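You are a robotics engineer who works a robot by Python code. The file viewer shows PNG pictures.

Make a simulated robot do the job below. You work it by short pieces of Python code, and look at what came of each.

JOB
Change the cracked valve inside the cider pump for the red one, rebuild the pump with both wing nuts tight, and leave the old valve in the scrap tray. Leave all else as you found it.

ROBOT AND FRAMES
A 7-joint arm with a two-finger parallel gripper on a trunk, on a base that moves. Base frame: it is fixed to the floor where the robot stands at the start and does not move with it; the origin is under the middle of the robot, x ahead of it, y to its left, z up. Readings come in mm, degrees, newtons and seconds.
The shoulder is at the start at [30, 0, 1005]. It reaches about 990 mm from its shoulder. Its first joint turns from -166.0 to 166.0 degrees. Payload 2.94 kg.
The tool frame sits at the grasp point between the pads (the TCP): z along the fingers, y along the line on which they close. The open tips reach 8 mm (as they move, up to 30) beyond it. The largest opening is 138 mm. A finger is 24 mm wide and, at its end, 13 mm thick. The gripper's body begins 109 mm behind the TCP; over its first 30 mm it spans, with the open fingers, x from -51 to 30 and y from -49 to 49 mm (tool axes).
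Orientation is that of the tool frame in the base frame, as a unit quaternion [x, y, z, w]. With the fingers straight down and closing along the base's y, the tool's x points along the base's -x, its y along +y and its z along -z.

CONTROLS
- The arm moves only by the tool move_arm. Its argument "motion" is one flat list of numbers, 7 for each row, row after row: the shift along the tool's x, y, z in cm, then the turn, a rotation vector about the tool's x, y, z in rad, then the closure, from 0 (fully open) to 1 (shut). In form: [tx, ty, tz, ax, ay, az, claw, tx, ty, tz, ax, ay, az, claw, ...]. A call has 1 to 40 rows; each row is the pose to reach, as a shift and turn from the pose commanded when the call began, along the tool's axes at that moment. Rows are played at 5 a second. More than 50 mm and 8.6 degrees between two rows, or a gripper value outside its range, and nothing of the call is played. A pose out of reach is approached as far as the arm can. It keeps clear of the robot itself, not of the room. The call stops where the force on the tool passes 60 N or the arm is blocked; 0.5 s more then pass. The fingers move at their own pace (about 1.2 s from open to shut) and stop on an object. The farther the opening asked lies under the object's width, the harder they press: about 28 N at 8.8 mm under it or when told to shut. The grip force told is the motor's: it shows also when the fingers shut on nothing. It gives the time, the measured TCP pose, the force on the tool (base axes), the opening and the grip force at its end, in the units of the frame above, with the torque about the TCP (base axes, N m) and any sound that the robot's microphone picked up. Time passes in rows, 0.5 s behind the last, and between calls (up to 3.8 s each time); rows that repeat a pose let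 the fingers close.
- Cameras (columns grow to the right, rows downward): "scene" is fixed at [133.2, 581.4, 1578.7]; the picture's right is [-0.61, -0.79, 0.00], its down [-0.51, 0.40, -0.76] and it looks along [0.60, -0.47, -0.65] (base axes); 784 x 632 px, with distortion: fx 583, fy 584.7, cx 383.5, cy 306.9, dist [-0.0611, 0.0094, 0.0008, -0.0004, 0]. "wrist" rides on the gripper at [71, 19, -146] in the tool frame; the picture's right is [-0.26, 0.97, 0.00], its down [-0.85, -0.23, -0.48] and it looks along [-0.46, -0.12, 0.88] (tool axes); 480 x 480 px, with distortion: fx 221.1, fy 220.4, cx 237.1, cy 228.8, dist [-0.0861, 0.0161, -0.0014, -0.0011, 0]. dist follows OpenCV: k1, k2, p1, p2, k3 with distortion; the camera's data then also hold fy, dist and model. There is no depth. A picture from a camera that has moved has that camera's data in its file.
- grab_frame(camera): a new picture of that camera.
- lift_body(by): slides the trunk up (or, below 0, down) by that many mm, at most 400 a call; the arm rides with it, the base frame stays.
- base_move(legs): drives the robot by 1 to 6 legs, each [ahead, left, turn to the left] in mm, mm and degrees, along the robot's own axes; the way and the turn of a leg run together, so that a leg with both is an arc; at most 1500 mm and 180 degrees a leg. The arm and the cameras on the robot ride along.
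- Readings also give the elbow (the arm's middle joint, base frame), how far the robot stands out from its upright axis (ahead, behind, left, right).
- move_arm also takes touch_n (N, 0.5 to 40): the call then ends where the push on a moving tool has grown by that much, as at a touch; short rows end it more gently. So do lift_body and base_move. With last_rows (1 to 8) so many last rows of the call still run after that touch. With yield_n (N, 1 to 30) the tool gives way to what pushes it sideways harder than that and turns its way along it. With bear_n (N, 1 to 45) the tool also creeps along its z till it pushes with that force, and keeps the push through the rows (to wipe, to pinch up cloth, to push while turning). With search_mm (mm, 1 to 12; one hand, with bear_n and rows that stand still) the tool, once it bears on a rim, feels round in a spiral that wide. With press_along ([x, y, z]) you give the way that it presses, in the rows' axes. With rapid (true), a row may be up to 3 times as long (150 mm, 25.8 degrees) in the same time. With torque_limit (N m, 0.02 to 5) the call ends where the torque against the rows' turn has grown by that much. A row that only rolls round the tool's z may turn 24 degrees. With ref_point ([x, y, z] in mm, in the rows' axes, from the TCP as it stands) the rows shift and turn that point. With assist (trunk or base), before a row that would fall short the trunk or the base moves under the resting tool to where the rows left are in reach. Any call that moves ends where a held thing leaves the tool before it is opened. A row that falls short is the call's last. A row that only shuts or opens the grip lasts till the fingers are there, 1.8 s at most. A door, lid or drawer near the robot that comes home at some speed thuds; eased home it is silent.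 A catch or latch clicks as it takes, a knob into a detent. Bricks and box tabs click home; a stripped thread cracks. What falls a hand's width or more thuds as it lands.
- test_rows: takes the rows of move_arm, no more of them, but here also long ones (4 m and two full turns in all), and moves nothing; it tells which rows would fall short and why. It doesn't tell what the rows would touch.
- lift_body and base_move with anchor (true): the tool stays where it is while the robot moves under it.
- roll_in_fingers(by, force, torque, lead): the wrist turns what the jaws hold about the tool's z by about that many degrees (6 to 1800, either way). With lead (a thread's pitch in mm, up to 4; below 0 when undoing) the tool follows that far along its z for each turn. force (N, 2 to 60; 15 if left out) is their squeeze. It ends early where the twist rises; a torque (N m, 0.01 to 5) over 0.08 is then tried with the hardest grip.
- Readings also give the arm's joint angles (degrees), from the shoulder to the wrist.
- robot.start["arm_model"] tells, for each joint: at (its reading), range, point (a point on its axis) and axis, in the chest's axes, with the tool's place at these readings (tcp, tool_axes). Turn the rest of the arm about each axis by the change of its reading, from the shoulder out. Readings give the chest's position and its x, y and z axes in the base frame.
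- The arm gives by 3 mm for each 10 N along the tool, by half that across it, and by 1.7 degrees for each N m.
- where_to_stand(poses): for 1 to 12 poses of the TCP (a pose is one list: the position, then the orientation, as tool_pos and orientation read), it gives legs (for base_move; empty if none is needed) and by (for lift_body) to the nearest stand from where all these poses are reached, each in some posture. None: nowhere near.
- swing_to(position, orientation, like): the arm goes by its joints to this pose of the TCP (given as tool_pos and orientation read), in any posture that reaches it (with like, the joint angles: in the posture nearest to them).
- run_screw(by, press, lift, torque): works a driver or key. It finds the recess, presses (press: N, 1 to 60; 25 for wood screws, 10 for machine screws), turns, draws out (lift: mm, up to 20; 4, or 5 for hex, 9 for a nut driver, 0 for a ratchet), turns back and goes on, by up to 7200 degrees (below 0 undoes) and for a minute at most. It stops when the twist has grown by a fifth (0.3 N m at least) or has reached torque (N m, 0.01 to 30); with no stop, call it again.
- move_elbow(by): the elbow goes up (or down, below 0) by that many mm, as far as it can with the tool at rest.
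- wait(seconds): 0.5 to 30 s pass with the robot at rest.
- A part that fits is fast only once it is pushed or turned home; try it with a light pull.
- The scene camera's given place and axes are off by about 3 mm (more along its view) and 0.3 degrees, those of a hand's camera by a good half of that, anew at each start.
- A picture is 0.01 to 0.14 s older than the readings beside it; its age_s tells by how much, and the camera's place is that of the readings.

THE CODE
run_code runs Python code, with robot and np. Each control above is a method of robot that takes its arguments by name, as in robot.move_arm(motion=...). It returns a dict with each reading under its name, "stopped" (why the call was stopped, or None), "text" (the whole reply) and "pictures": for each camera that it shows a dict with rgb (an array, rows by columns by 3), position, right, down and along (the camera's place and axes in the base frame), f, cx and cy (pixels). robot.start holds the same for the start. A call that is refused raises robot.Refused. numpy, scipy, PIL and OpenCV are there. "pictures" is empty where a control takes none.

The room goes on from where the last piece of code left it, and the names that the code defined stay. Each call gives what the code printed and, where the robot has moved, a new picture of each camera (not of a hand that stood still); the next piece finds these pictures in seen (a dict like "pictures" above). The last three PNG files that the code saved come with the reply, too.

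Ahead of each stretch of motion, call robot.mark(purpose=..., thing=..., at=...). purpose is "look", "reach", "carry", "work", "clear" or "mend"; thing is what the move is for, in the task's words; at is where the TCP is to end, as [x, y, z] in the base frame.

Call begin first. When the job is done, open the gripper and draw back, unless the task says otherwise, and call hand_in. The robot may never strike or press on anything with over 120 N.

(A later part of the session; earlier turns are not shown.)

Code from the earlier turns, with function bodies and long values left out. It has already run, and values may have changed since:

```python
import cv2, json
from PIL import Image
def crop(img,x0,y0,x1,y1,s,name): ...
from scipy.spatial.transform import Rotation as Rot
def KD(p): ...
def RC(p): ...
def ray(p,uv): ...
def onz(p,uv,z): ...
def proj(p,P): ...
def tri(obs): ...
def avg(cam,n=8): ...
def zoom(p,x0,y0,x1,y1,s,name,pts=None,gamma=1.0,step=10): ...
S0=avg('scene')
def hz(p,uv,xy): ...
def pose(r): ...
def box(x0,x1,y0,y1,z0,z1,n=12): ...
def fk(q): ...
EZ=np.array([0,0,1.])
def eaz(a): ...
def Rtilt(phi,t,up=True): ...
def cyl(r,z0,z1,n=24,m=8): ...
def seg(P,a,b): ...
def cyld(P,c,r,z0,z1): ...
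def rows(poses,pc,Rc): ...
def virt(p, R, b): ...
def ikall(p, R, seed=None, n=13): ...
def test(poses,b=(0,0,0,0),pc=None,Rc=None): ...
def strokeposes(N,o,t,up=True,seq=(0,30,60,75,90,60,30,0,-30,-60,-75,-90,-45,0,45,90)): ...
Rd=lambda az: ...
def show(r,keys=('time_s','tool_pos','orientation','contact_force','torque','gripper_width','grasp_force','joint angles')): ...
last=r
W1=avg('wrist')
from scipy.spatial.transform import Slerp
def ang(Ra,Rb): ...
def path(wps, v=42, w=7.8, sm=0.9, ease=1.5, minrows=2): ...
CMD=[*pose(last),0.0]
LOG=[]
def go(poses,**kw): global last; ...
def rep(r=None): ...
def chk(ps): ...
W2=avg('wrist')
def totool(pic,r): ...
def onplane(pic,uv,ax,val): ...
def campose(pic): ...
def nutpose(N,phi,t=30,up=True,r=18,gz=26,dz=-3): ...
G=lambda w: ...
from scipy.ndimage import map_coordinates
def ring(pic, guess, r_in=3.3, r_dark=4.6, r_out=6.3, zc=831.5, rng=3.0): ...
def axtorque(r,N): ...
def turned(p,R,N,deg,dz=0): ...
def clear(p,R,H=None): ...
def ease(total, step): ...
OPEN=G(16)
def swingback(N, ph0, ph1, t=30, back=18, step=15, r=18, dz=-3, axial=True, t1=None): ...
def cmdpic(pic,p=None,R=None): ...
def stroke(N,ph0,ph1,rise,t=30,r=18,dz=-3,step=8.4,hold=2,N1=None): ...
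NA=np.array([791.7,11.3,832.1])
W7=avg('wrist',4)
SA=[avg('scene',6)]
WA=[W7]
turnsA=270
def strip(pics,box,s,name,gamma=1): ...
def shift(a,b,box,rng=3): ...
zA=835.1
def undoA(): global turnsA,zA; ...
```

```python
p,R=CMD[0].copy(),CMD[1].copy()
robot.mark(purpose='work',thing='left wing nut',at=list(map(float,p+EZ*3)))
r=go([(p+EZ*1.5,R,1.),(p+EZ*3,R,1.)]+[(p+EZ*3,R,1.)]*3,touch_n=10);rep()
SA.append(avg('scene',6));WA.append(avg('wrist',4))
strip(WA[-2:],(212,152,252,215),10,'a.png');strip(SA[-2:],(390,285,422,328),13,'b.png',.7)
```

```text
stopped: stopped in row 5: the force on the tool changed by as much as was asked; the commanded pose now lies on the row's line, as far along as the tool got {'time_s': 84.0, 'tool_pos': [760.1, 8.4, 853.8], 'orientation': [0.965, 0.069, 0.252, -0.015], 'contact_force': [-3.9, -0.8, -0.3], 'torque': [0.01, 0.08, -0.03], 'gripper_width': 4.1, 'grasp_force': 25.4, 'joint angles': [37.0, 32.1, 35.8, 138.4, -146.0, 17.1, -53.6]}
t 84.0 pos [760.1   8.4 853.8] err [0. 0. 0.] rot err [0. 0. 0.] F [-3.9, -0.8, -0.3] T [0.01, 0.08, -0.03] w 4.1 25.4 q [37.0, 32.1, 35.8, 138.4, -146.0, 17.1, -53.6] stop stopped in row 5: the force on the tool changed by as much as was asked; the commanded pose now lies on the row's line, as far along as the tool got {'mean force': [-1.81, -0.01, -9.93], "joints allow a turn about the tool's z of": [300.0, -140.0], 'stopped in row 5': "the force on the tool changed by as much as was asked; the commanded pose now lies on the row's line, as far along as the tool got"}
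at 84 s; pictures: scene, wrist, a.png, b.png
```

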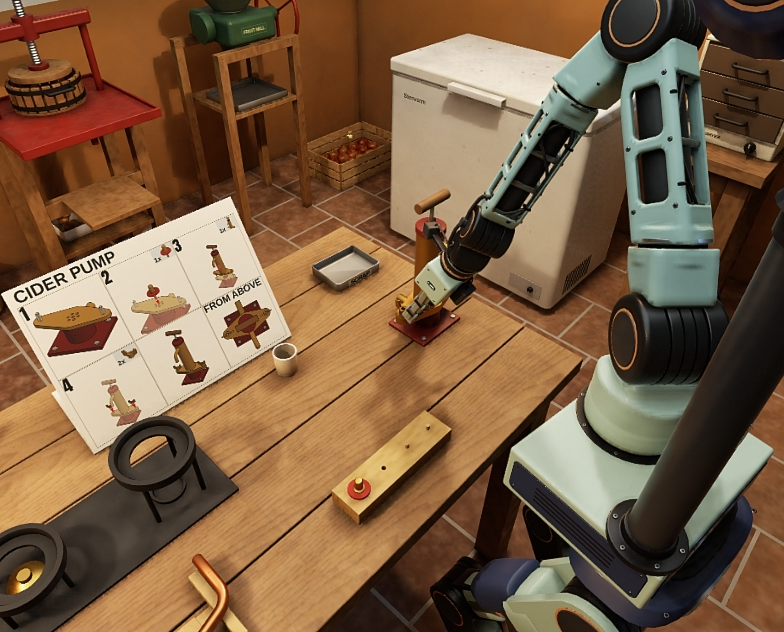

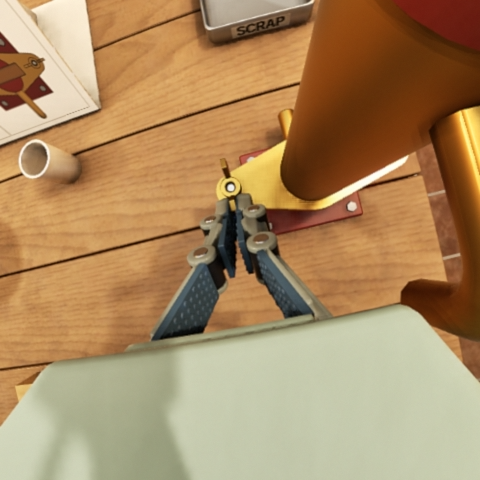

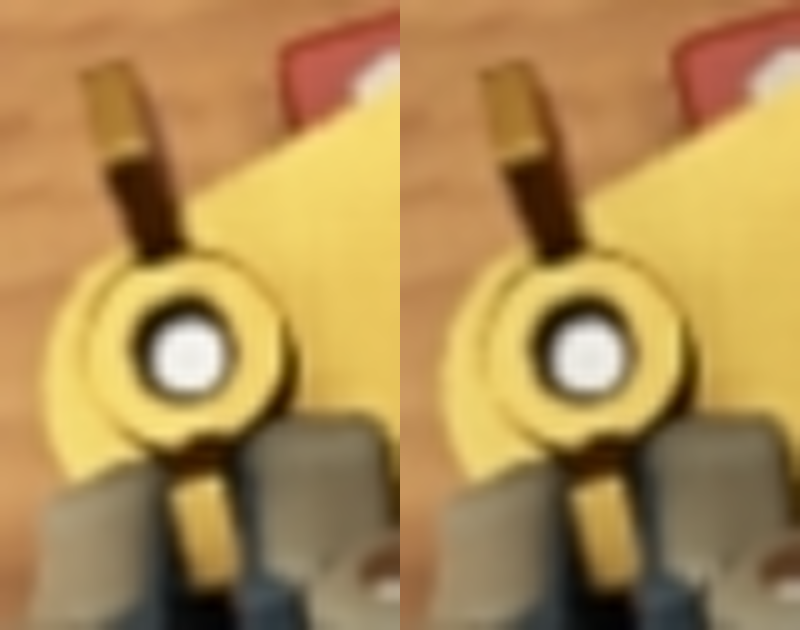

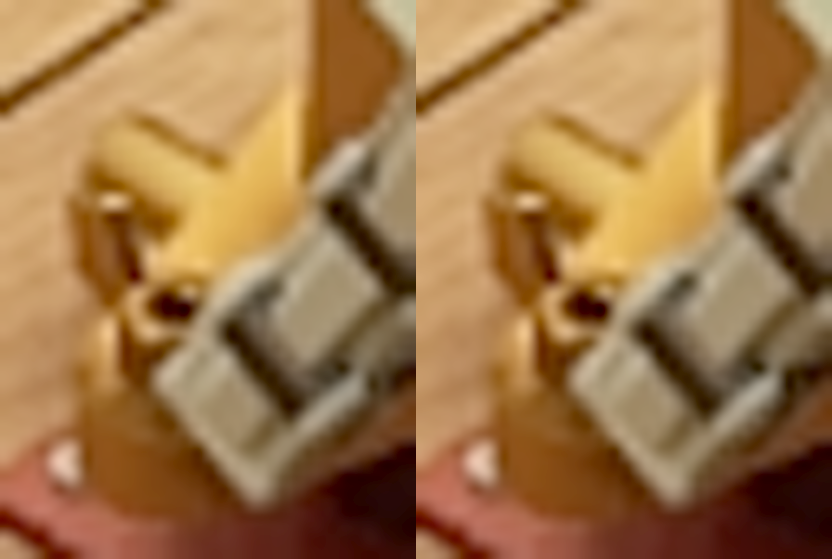

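```python
CMD[0],CMD[1]=p-EZ*.7,R
FAR=[]
def undoA():
    global turnsA,zA
    N=np.array([791.7,11.3,zA])
    ps=swingback(N,188.5,8.5)
    robot.mark(purpose='reach',thing='left wing nut',at=list(map(float,ps[-1][0])))
    r=go(ps,rapid=True)
    W=avg('wrist',3);FAR.append(W);c=ring(cmdpic(W),N,r_dark=4.2,zc=zA)
    print('far',c,np.array(r['tool_pos'])-CMD[0],campose(W)[0]-CMD[0],r['contact_force'])
    if r['stopped'] or np.linalg.norm(r['contact_force'])>4 or np.linalg.norm(c[0][:2]-[790.8,10.2])>2: rep();return False
    ps=stroke(N,8.5,188.5,3.6,N1=N+[0,.8,0],hold=3)
    robot.mark(purpose='work',thing='left wing nut',at=list(map(float,ps[-1][0])))
    r=go(ps,touch_n=25);rep()
    turnsA+=180;zA+=.625
    SA.append(avg('scene',6));WA.append(avg('wrist',4))
    return (not r['stopped']) and r['mean force'][2]<-2.2
for i in range(3):
    if not undoA():break
print(turnsA,zA)
strip(WA[-3:],(212,152,252,215),10,'a.png');strip(SA[-3:],(390,285,422,328),13,'b.png',.7)
```

```text
far (array([792.5,  10.6, 835.7]), np.float64(70.6)) [-2.   1.7 -1.5] [-1.6  0.1 -1.3] [-0.7, 0.0, -0.2]
t 94.8 pos [758.8   9.2 855.3] err [-2.2  1.7 -3.5] rot err [-0.3  0.7 -0.6] F [0.3, -1.1, -4.1] T [-0.05, 0.07, -0.03] w 3.9 25.4 q [36.7, 31.7, 35.4, 138.4, -146.8, 16.6, -52.6] stop None {'mean force': [0.2, -1.08, -3.71], "joints allow a turn about the tool's z of": [300.0, -140.0]}
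far (array([793.1,  10.9, 836.4]), np.float64(74.1)) [-2.9  0.8 -0.7] [-2.5  0.3 -0.6] [-0.5, 0.4, -0.5]
t 99.8 pos [819.5  16.7 855.2] err [-2.9  0.8 -0.7] rot err [-0.1  0.6 -0.3] F [-0.5, 0.4, -0.5] T [0.0, 0.0, 0.02] w 16.1 0.0 q [9.3, 64.0, 22.7, 61.6, -20.9, 89.1, 5.1] stop None {"joints allow a turn about the tool's z of": [200.0, -190.0]}
1350 836.35
at 100 s; pictures: scene, wrist, a.png, b.png
```

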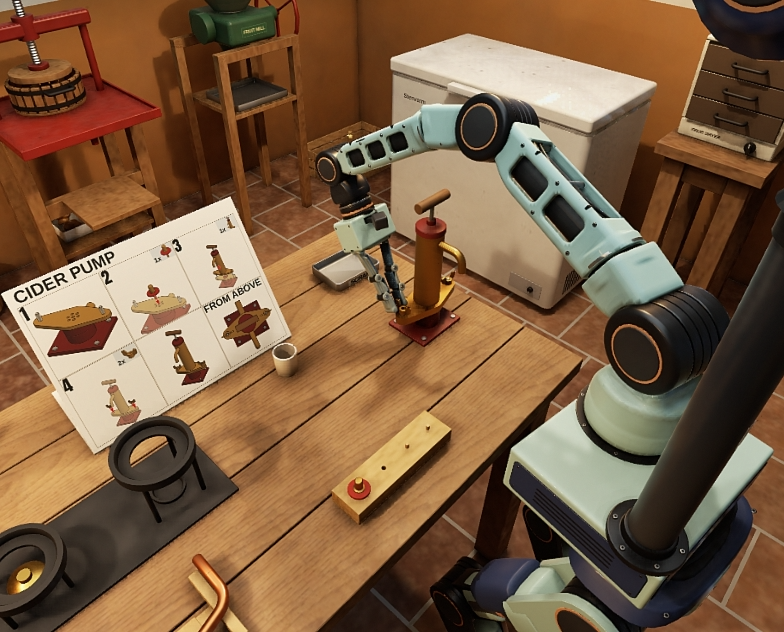

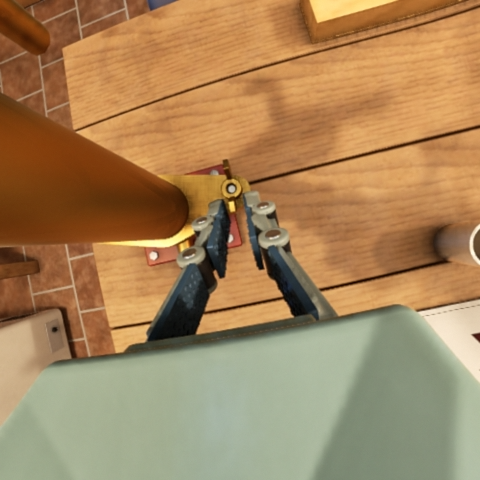

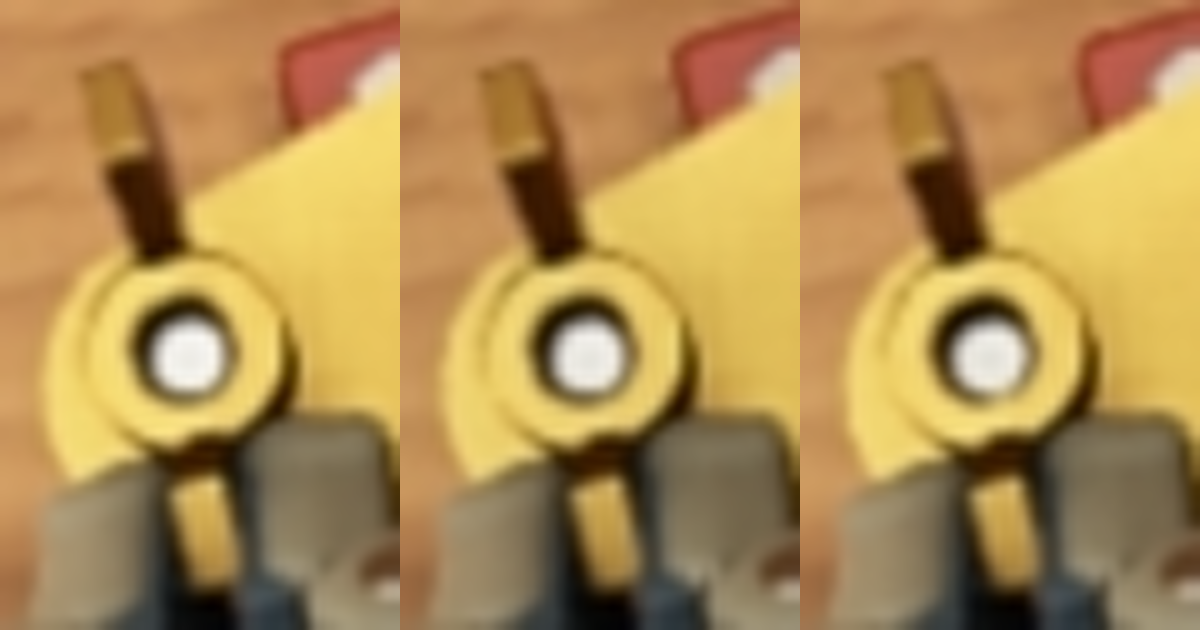

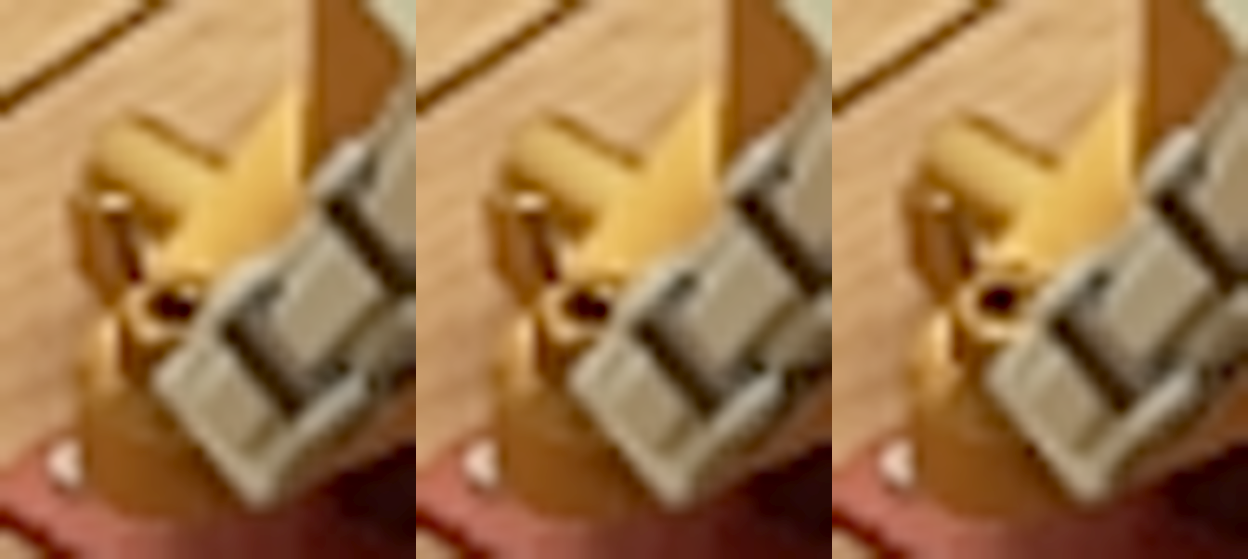

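```python
CMD[0]=CMD[0]+[-1.0,-.4,-.5];CMD[1]=Rot.from_rotvec(np.radians([-.1,.35,-.3])).as_matrix()@CMD[1]
def strokeA():
    global turnsA,zA
    N=np.array([791.7,11.3,zA])
    ps=stroke(N,8.5,188.5,3.6,N1=N+[0,.8,0],hold=3)
    robot.mark(purpose='work',thing='left wing nut',at=list(map(float,ps[-1][0])))
    r=go(ps,touch_n=25);rep()
    turnsA+=180;zA+=.7
    SA.append(avg('scene',6));WA.append(avg('wrist',4))
    return (not r['stopped']) and r['mean force'][2]<-2.2
def backA():
    N=np.array([791.7,11.3,zA])
    ps=swingback(N,188.5,8.5)
    robot.mark(purpose='reach',thing='left wing nut',at=list(map(float,ps[-1][0])))
    r=go(ps,rapid=True)
    W=avg('wrist',3);FAR.append(W);c=ring(cmdpic(W),N,r_dark=4.2,zc=zA)
    print('far',c,np.array(r['tool_pos'])-CMD[0],campose(W)[0]-CMD[0],np.degrees(Rot.from_matrix(campose(W)[1]@CMD[1].T).as_rotvec()),r['contact_force'])
    if r['stopped'] or np.linalg.norm(r['contact_force'])>4 or np.linalg.norm(c[0][:2]-[791.3,10.6])>2.8: rep();return False
    return True
zA+=.3
ok=strokeA()
for i in range(2):
    ok=ok and backA() and strokeA()
print(turnsA,zA)
strip(WA[-3:],(212,152,252,215),10,'a.png');strip(SA[-3:],(390,285,422,328),13,'b.png',.7)
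```

```text
t 106.1 pos [760.5  10.  859.4] err [-0.5  2.5 -0.4] rot err [-0.1  0.2 -0.1] F [-0.2, -1.1, -0.9] T [0.02, 0.01, -0.02] w 4.0 25.8 q [37.1, 31.1, 35.6, 138.7, -148.6, 16.4, -51.1] stop None {'mean force': [-0.09, -0.32, -0.5], "joints allow a turn about the tool's z of": [300.0, -140.0]}
1530 837.35
at 106 s; pictures: scene, wrist, a.png, b.png
```

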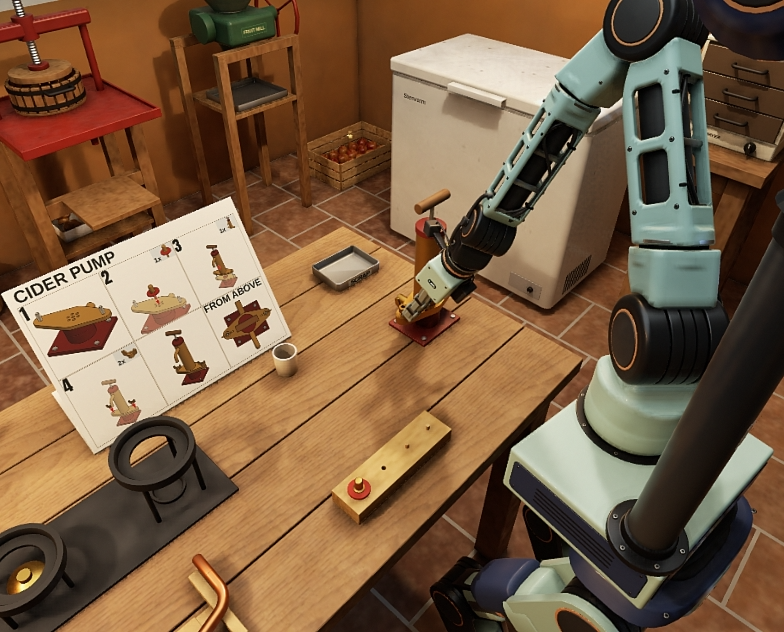

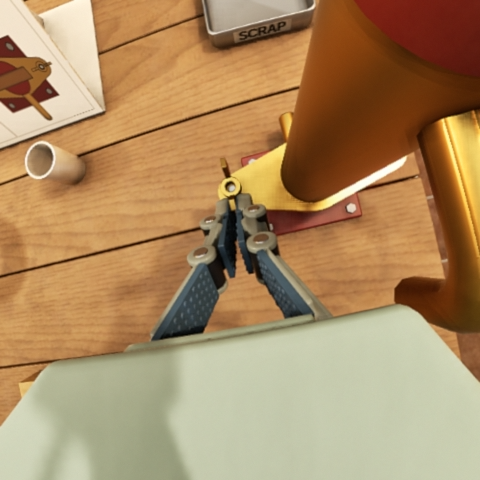

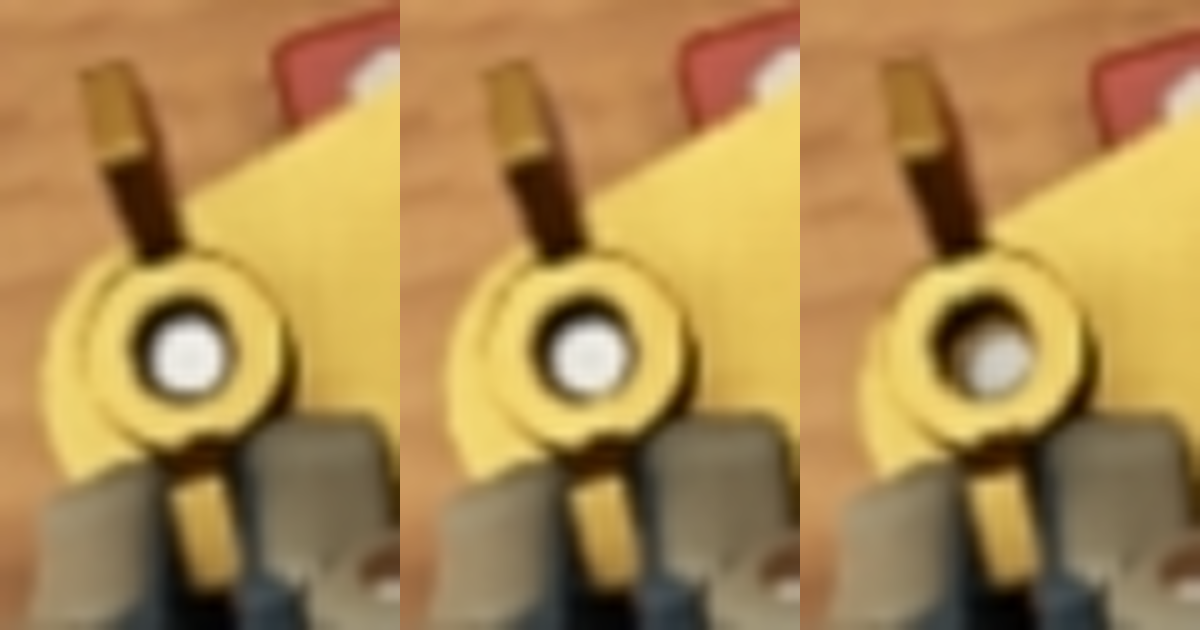

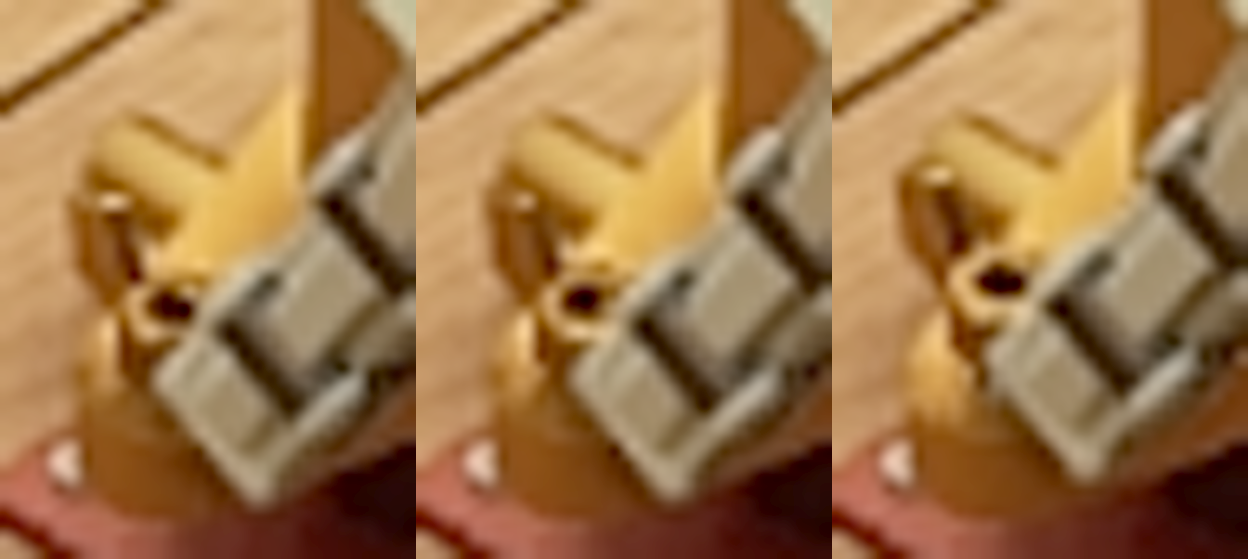

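```python
BIAS=np.array([-1.6,1.6,-.8])
def go(poses,**kw):
    global last
    import re
    for i in range(0,len(poses),40):
        ch=poses[i:i+40]
        r=robot.move_arm(motion=rows(ch,CMD[0],CMD[1]),**kw);last=r;LOG.append((ch[-1],r))
        if r['stopped']:
            m=re.search(r'row (\d+)',r['stopped']);k=int(m.group(1))-1 if m else len(ch)-1
            pm=pose(r)[0]-BIAS;al=[tuple(CMD)]+list(ch);best=None
            for j in range(max(0,k-3),k+1):
                a,b=al[j],al[j+1];d=np.array(b[0])-a[0];f=np.clip((pm-a[0])@d/max(d@d,1e-9),0,1);q=a[0]+f*d
                if best is None or np.linalg.norm(q-pm)<best[0]:best=(np.linalg.norm(q-pm),q,Slerp([0,1],Rot.from_matrix([a[1],b[1]]))(f).as_matrix())
            CMD[0],CMD[1],CMD[2]=best[1],best[2],ch[k][2];print('STOP',r['stopped']);return r
        CMD[0],CMD[1],CMD[2]=np.array(ch[-1][0]),ch[-1][1],ch[-1][2]
    return r
OFFA=(CMD[0].copy(),CMD[1].copy())
Nh=ring(cmdpic(WA[-1]),[791.7,12.1],r_dark=4.0,zc=840.3);print('held',Nh)
zoom(WA[-1],210,165,250,205,20,'a.png',pts=proj(cmdpic(WA[-1]),Nh[0]+4.3*np.array([eaz(a) for a in range(0,360,20)])),step=5)
PEG2=np.array([565.5,191.,797.]);PEG1=np.array([572.6,139.6,797.])
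PHA=112
p1,R1=nutpose(PEG2+[18,-4,32],PHA)
ps=path([tuple(CMD),(CMD[0]+EZ*16,CMD[1],1.,8),(*nutpose(np.array([770,45,868.]),175),1.,25),(*nutpose(np.array([640,160,850.]),125),1.),(p1,R1,1.,30)],sm=.8)
chk(ps);print([clear(p,R)[0] for p,R,g in ps]);print(np.array([p for p,R,g in ps]))
print(robot.test_rows(motion=rows(ps+[(*nutpose(PEG2-EZ*3,PHA),1.)],CMD[0],CMD[1]))['text'])
```

```text
held (array([791.7,  13. , 840.3]), np.float64(92.9))
15 rows; min clear (13.5, 'spout') | every row is in reach
[13.5, 14.2, 19.6, 34.9, 57.4, 85.6, 112.7, 140.7, 170.3, 201.0, 230.4, 257.8, 284.8, 306.1, 311.5]
[[761.    7.5 861.6]
 [761.    7.6 867.8]
 [758.9  11.4 875. ]
 [750.5  26.7 881.3]
 [738.5  46.7 885.5]
 [722.7  66.9 884.9]
 [705.6  87.2 882.4]
 [688.4 107.5 879.7]
 [671.2 127.8 877.1]
 [653.9 148.  874.4]
 [636.6 168.2 871.6]
 [617.8 186.6 867. ]
 [596.  201.2 858.5]
 [577.5 212.3 850.9]
 [571.9 215.7 848.5]]
every row is in reach
at 106 s; pictures: scene, wrist, a.png
```

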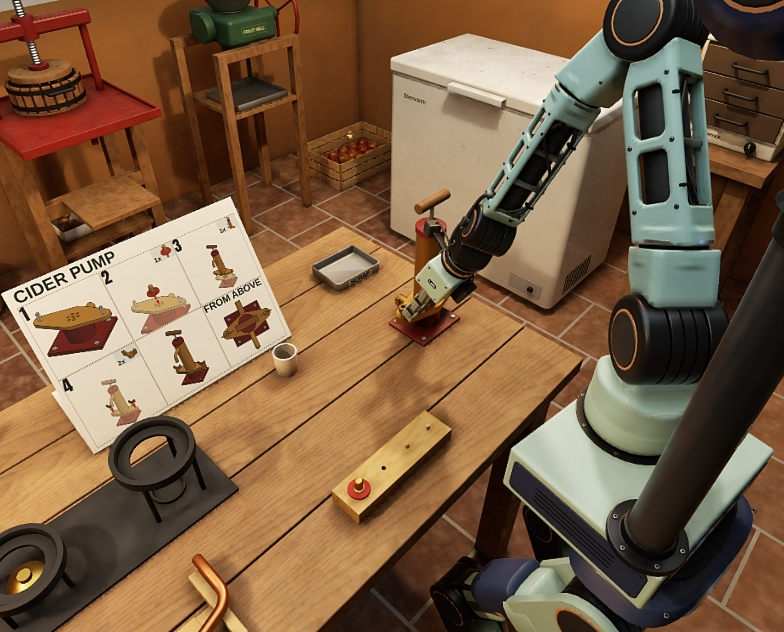

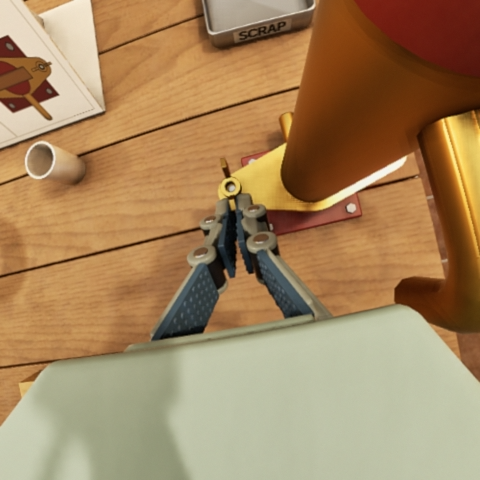

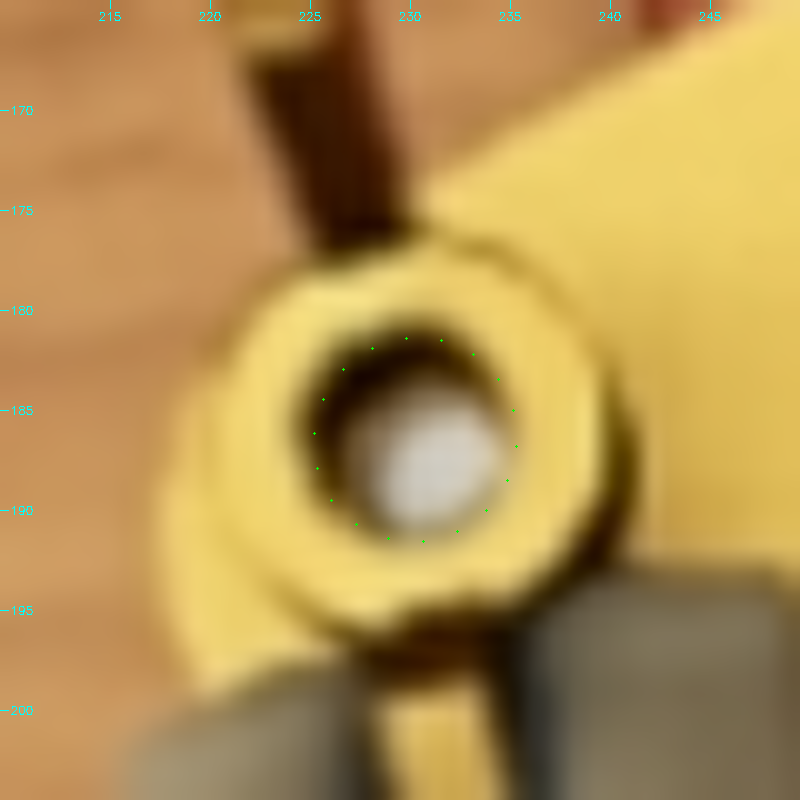

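```python
robot.mark(purpose='carry',thing='left wing nut',at=list(map(float,nutpose(PEG2,PHA)[0])))
r=go(ps);rep()
W8=avg('wrist',6);C8=cmdpic(W8)
print(campose(W8)[0]-CMD[0],np.degrees(Rot.from_matrix(campose(W8)[1]@CMD[1].T).as_rotvec()))
zoom(W8,200,125,290,215,10,'a.png',pts=proj(C8,[PEG1,PEG2,PEG2+[18,-4,32]]),step=10)
```

```text
t 109.6 pos [571.4 217.7 845.7] err [-0.5  2.  -2.8] rot err [-0.3  0.2 -0. ] F [-1.0, 0.4, -0.2] T [-0.02, -0.01, 0.01] w 4.0 25.7 q [-21.2, 43.8, 43.1, 124.2, -59.2, 64.8, -3.7] stop None {"joints allow a turn about the tool's z of": [250.0, -180.0]}
[-0.4  1.9 -1.5] [-0.4  0.2 -0. ]
at 110 s; pictures: scene, wrist, a.png
```

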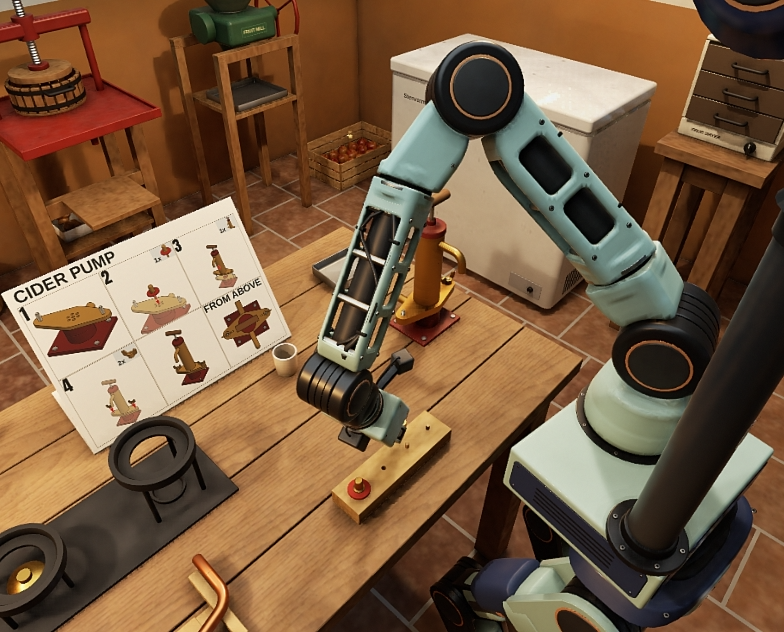

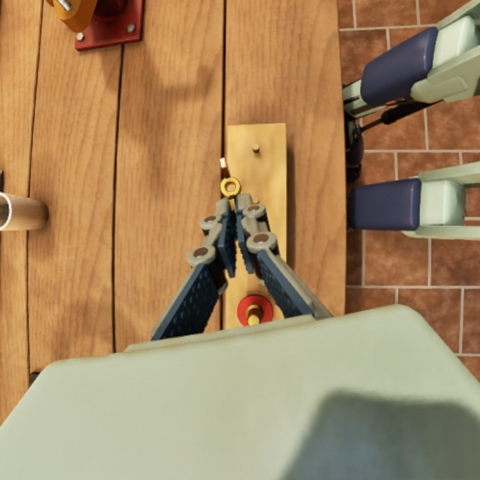

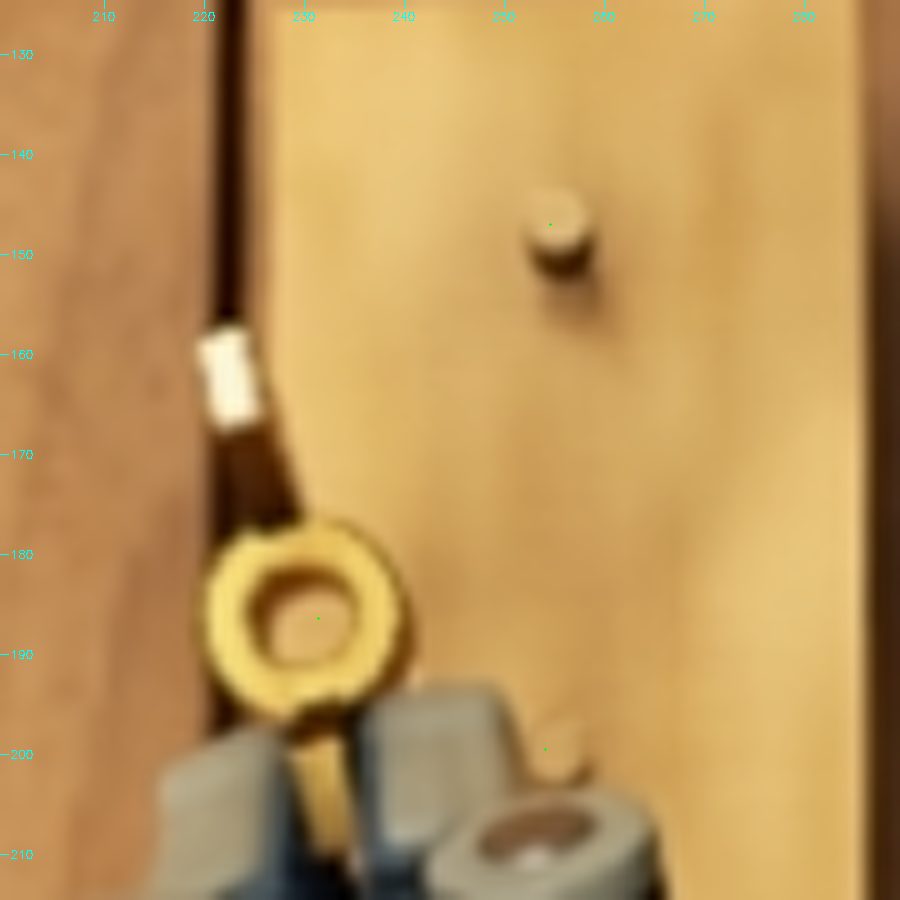

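```python
for z in(794,797,800):
    a,b=onz(C8,(255.3,146.4),z),onz(C8,(255.2,199.6),z);print(z,a,b,np.linalg.norm(a-b))
print(tri([(W8,(255.3,146.4)),(W2,(450.5,286.8)),(W1,(381.3,53))]),tri([(W8,(255.2,199.6)),(W2,(458.8,331)),(W1,(408.8,41.3))]))
print('rack corners',tri([(W8,(286.2,122.8)),(W2,(464.3,256))]),tri([(W8,(226.2,125)),(W2,(414.3,267.2))]))
zc=797.5
PEG1,PEG2=onz(C8,(255.3,146.4),zc),onz(C8,(255.2,199.6),zc)
nh=onz(C8,(229.9,186.1),829.);print(PEG2,nh)
pA=CMD[0]+PEG2-nh;RA_=CMD[1].copy()   # hub top level with peg top
ps=path([tuple(CMD),(pA+EZ*19,RA_,1.,14),(pA+EZ*11,RA_,1.,6)],sm=.5)
r=go(ps,touch_n=6);rep()
W9=avg('wrist',6);C9=cmdpic(W9)
zoom(W9,200,125,290,215,10,'a.png',pts=proj(C9,[PEG1,PEG2,PEG2+EZ*11]),step=10)
```

```text
794 [572.3 137.9 794. ] [564.6 190.6 794. ] 53.28268143562268
797 [572. 139. 797.] [564.4 191.  797. ] 52.54372586387353
800 [571.7 140.2 800. ] [564.2 191.4 800. ] 51.804770292124424
(array([571.3, 140.7, 796.5]), [0.06, 1.32, 1.31]) (array([563.9, 192.5, 796.3]), [0.14, 1.4, 1.5])
rack corners (array([544.8, 109.6, 787.7]), [0.3, 0.3]) (array([605.4, 118. , 788.7]), [0.05, 0.05])
[564.4 191.1 797.5] [584.7 186.9 829. ]
t 111.3 pos [550.7 221.3 825.3] err [-0.8  1.4 -2.7] rot err [-0.4  0.2 -0.1] F [0.0, -0.2, -0.8] T [-0.02, 0.05, -0.03] w 4.0 25.9 q [-24.7, 46.4, 41.7, 125.2, -60.7, 63.3, 1.2] stop None {"joints allow a turn about the tool's z of": [250.0, -180.0]}
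at 111 s; pictures: scene, wrist, a.png
```

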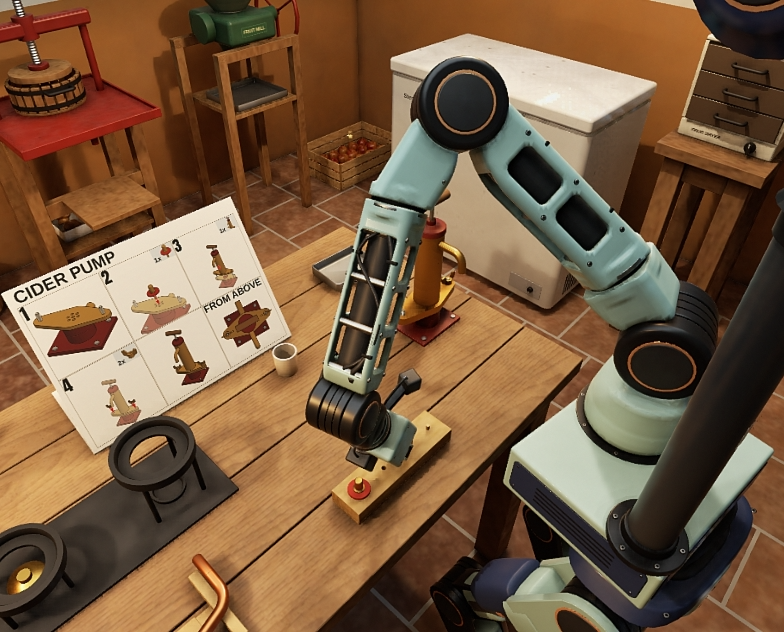

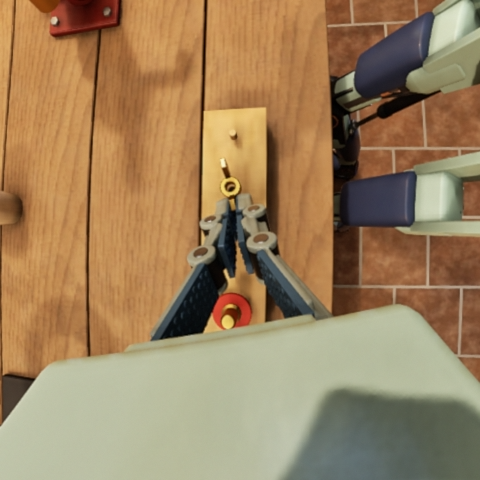

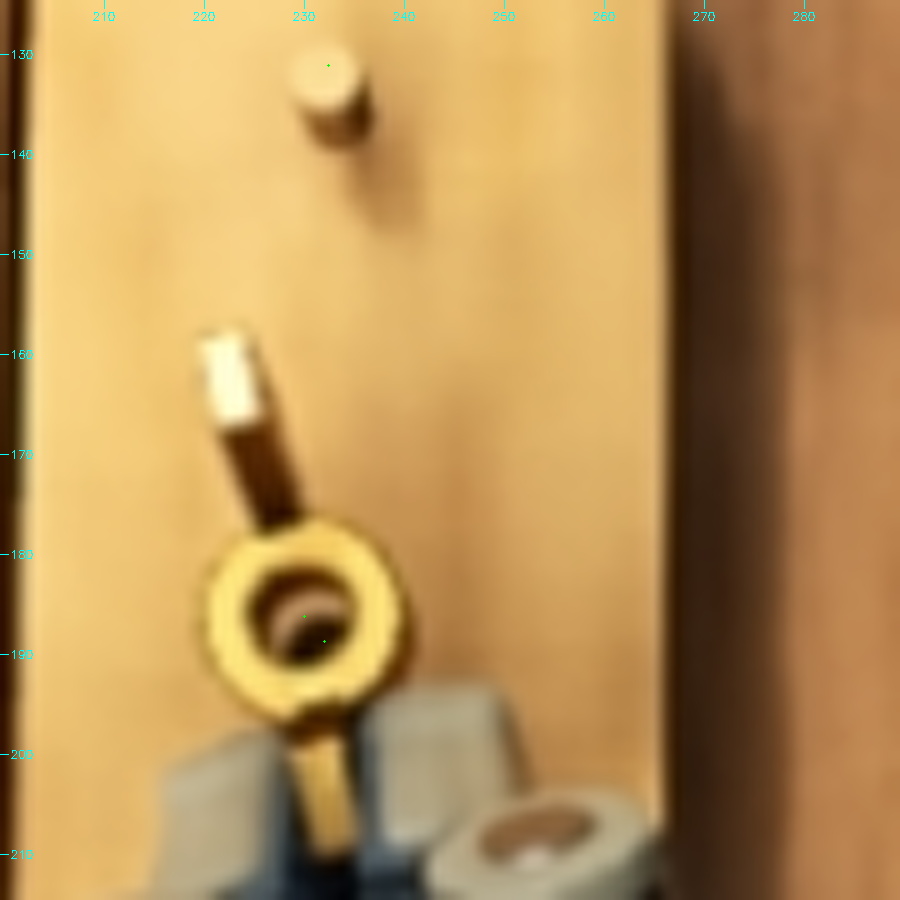

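```python
d=onz(C9,(232.2,132.0),zc)-PEG1;print(d)
pA=pA+d*.8
ps=[(pA+EZ*h,RA_,1.) for h in(9,6.5,4,2,.5,-.5)]+[(pA-EZ*.5,RA_,1.)]*2
r=go(ps,touch_n=6);rep()
W10=avg('wrist',6);C10=cmdpic(W10)
zoom(W10,200,115,290,215,9,'a.png',pts=proj(C10,[PEG1+d,PEG2+d]),step=10)
print(CMD[0]-pA)
```

```text
[0.  0.9 0. ]
STOP stopped in row 5: the force on the tool changed by as much as was asked; the commanded pose now lies on the row's line, as far along as the tool got
t 112.9 pos [549.5 224.8 819.7] err [-2.1  4.2 -0.8] rot err [-0.4  0.2 -0.1] F [0.1, -0.8, 0.0] T [0.0, 0.0, -0.01] w 4.0 25.6 q [-25.3, 47.3, 41.1, 124.8, -61.4, 63.0, 1.8] stop stopped in row 5: the force on the tool changed by as much as was asked; the commanded pose now lies on the row's line, as far along as the tool got {"joints allow a turn about the tool's z of": [250.0, -180.0], 'stopped in row 5': "the force on the tool changed by as much as was asked; the commanded pose now lies on the row's line, as far along as the tool got"}
[0.  0.  3.5]
at 113 s; pictures: scene, wrist, a.png
```

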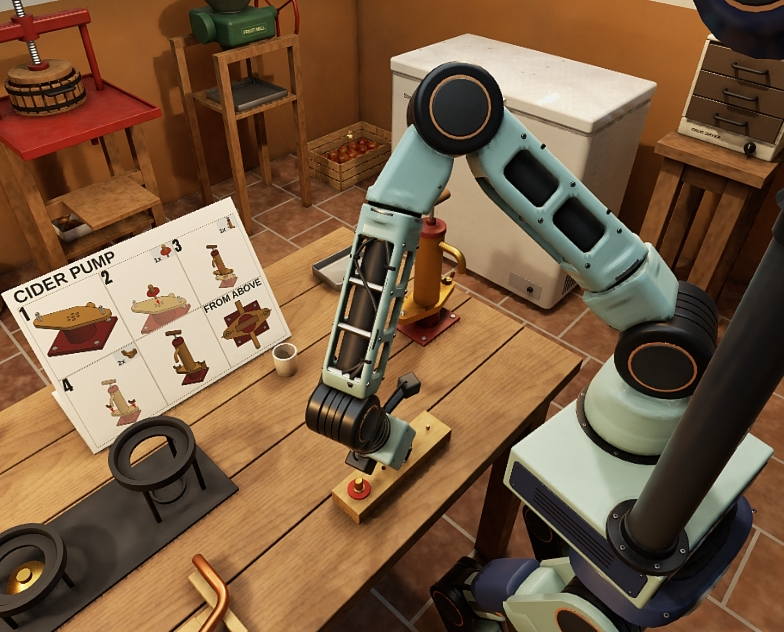

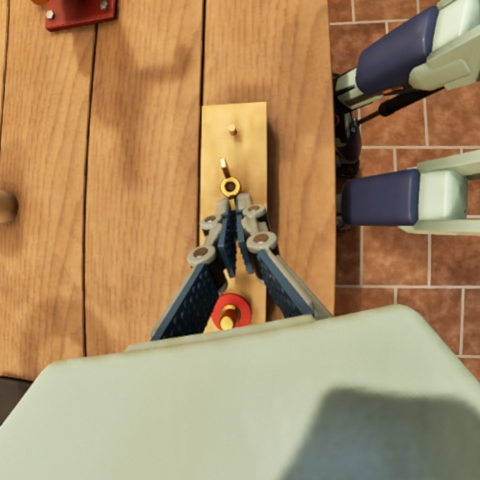

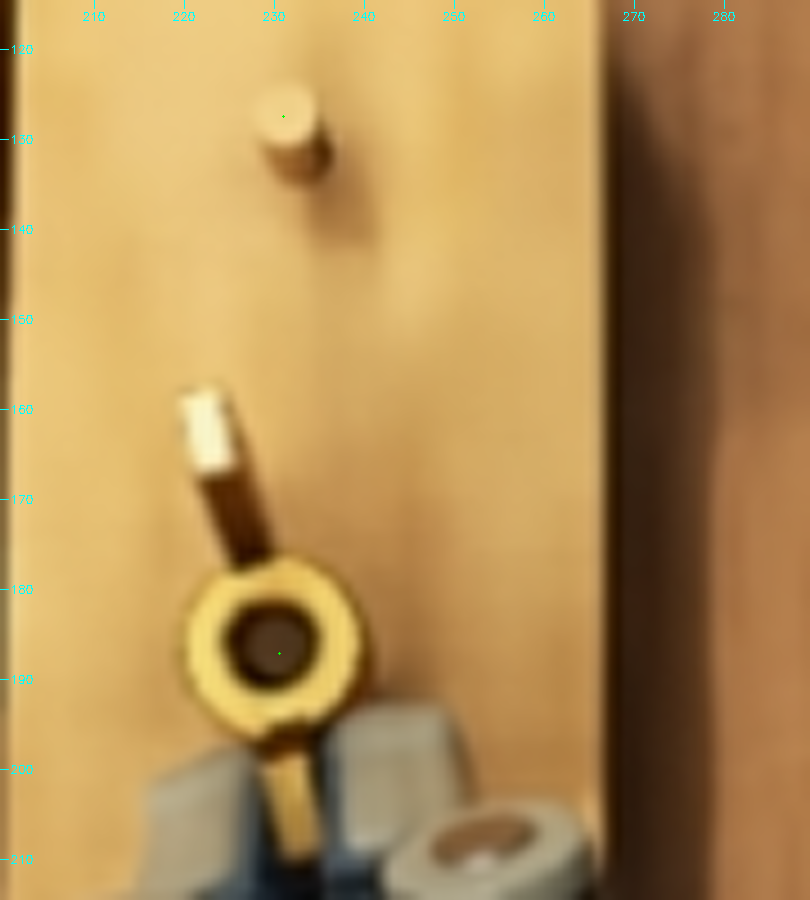

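```python
PUTA=(CMD[0].copy(),CMD[1].copy())
NB=np.array([813.3,-127.8,832.5])
print(np.degrees(np.arctan2(*(onz(W1,(262.5,214.7),841)-onz(W1,(278.3,207.6),841))[1::-1])))
pb,Rb=nutpose(NB,-81.5)
preB=pb+eaz(-81.5)*14+EZ*30
p,R=PUTA
ps=[(p,R,OPEN)]+path([(p,R,OPEN),(p-R[:,2]*24,R,OPEN,14),(np.array([590,150,905.]),Rtilt(80,18),OPEN),(np.array([630,-40,925.]),Rtilt(10,0),OPEN),(np.array([710,-190,920.]),Rtilt(-55,20),OPEN),(preB,Rb,OPEN,30)],sm=.9)
chk(ps);print([clear(p,R)[0] for p,R,g in ps])
```

```text
-78.20268660072368
32 rows; min clear (14.9, 'spout') | every row is in reach
[322.6, 324.2, 329.3, 327.2, 305.7, 279.0, 253.0, 226.5, 202.4, 179.8, 157.5, 138.1, 120.2, 102.5, 83.8, 68.6, 61.0, 60.0, 57.1, 47.3, 30.2, 14.9, 21.5, 31.6, 45.0, 65.5, 77.0, 64.1, 52.6, 56.5, 59.7, 61.7]
at 113 s; pictures: scene, wrist
```

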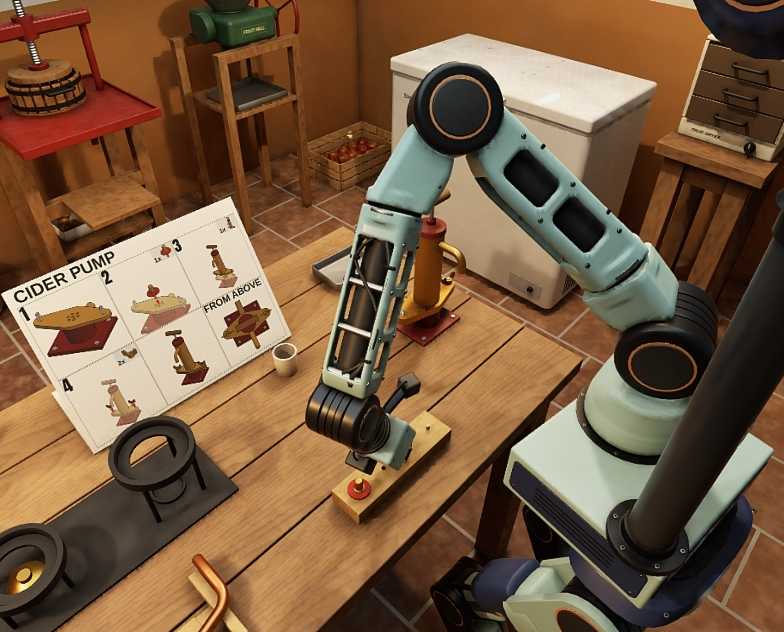

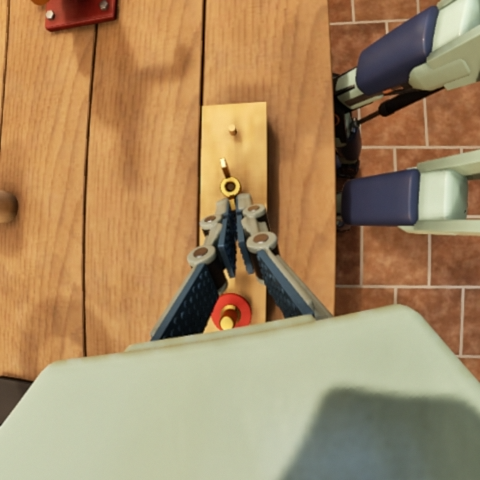

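```python
ps=[(p,R,OPEN)]+path([(p,R,OPEN),(p-R[:,2]*32,R,OPEN,14),(np.array([580,150,905.]),Rtilt(80,18),OPEN),(np.array([605,-55,915.]),Rtilt(10,0),OPEN),(np.array([690,-205,915.]),Rtilt(-55,20),OPEN),(preB,Rb,OPEN,30)],sm=.9)
chk(ps);print(np.array([R.T@(q[0]-p) for q in ps[:6]]))
if min(clear(a,b)[0] for a,b,g in ps)>30:
    robot.mark(purpose='clear',thing='left wing nut',at=list(map(float,ps[3][0])))
    robot.mark(purpose='reach',thing='right wing nut',at=list(map(float,pb)))
    r=go(ps);rep()
    W11=avg('wrist',6);C11=cmdpic(W11);S11=avg('scene',4)
    print(campose(W11)[0]-CMD[0],np.degrees(Rot.from_matrix(campose(W11)[1]@CMD[1].T).as_rotvec()),ring(C11,NB,r_dark=4.2,zc=832.5,rng=5))
    zoom(W11,195,135,275,225,10,'a.png',pts=proj(C11,[NB]),step=10)
    zoom(S11,380,410,440,470,12,'b.png',gamma=.8)
```

```text
33 rows; min clear (42.4, 'spout') | every row is in reach
[[  0.    0.    0. ]
 [ -0.    0.   -3.3]
 [  0.    0.  -13.4]
 [  2.5   0.  -25.8]
 [ 15.9   0.  -31.8]
 [ 39.3   0.  -33.1]]
t 120.2 pos [ 819.2 -170.3  881.8] err [-0.8  2.  -0.2] rot err [-0.1  0.   0.1] F [0.1, -0.7, 0.4] T [-0.01, -0.01, -0.02] w 16.1 0.0 q [39.9, 55.5, 15.3, 71.6, 11.2, 73.1, 47.3] stop None {"joints allow a turn about the tool's z of": [140.0, -260.0]}
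[ 0.9  2.6 -1.2] [-0.1 -0.1  0.2] (array([ 809.5, -126.9,  832.5]), np.float64(63.7))
at 120 s; pictures: scene, wrist, a.png, b.png
```

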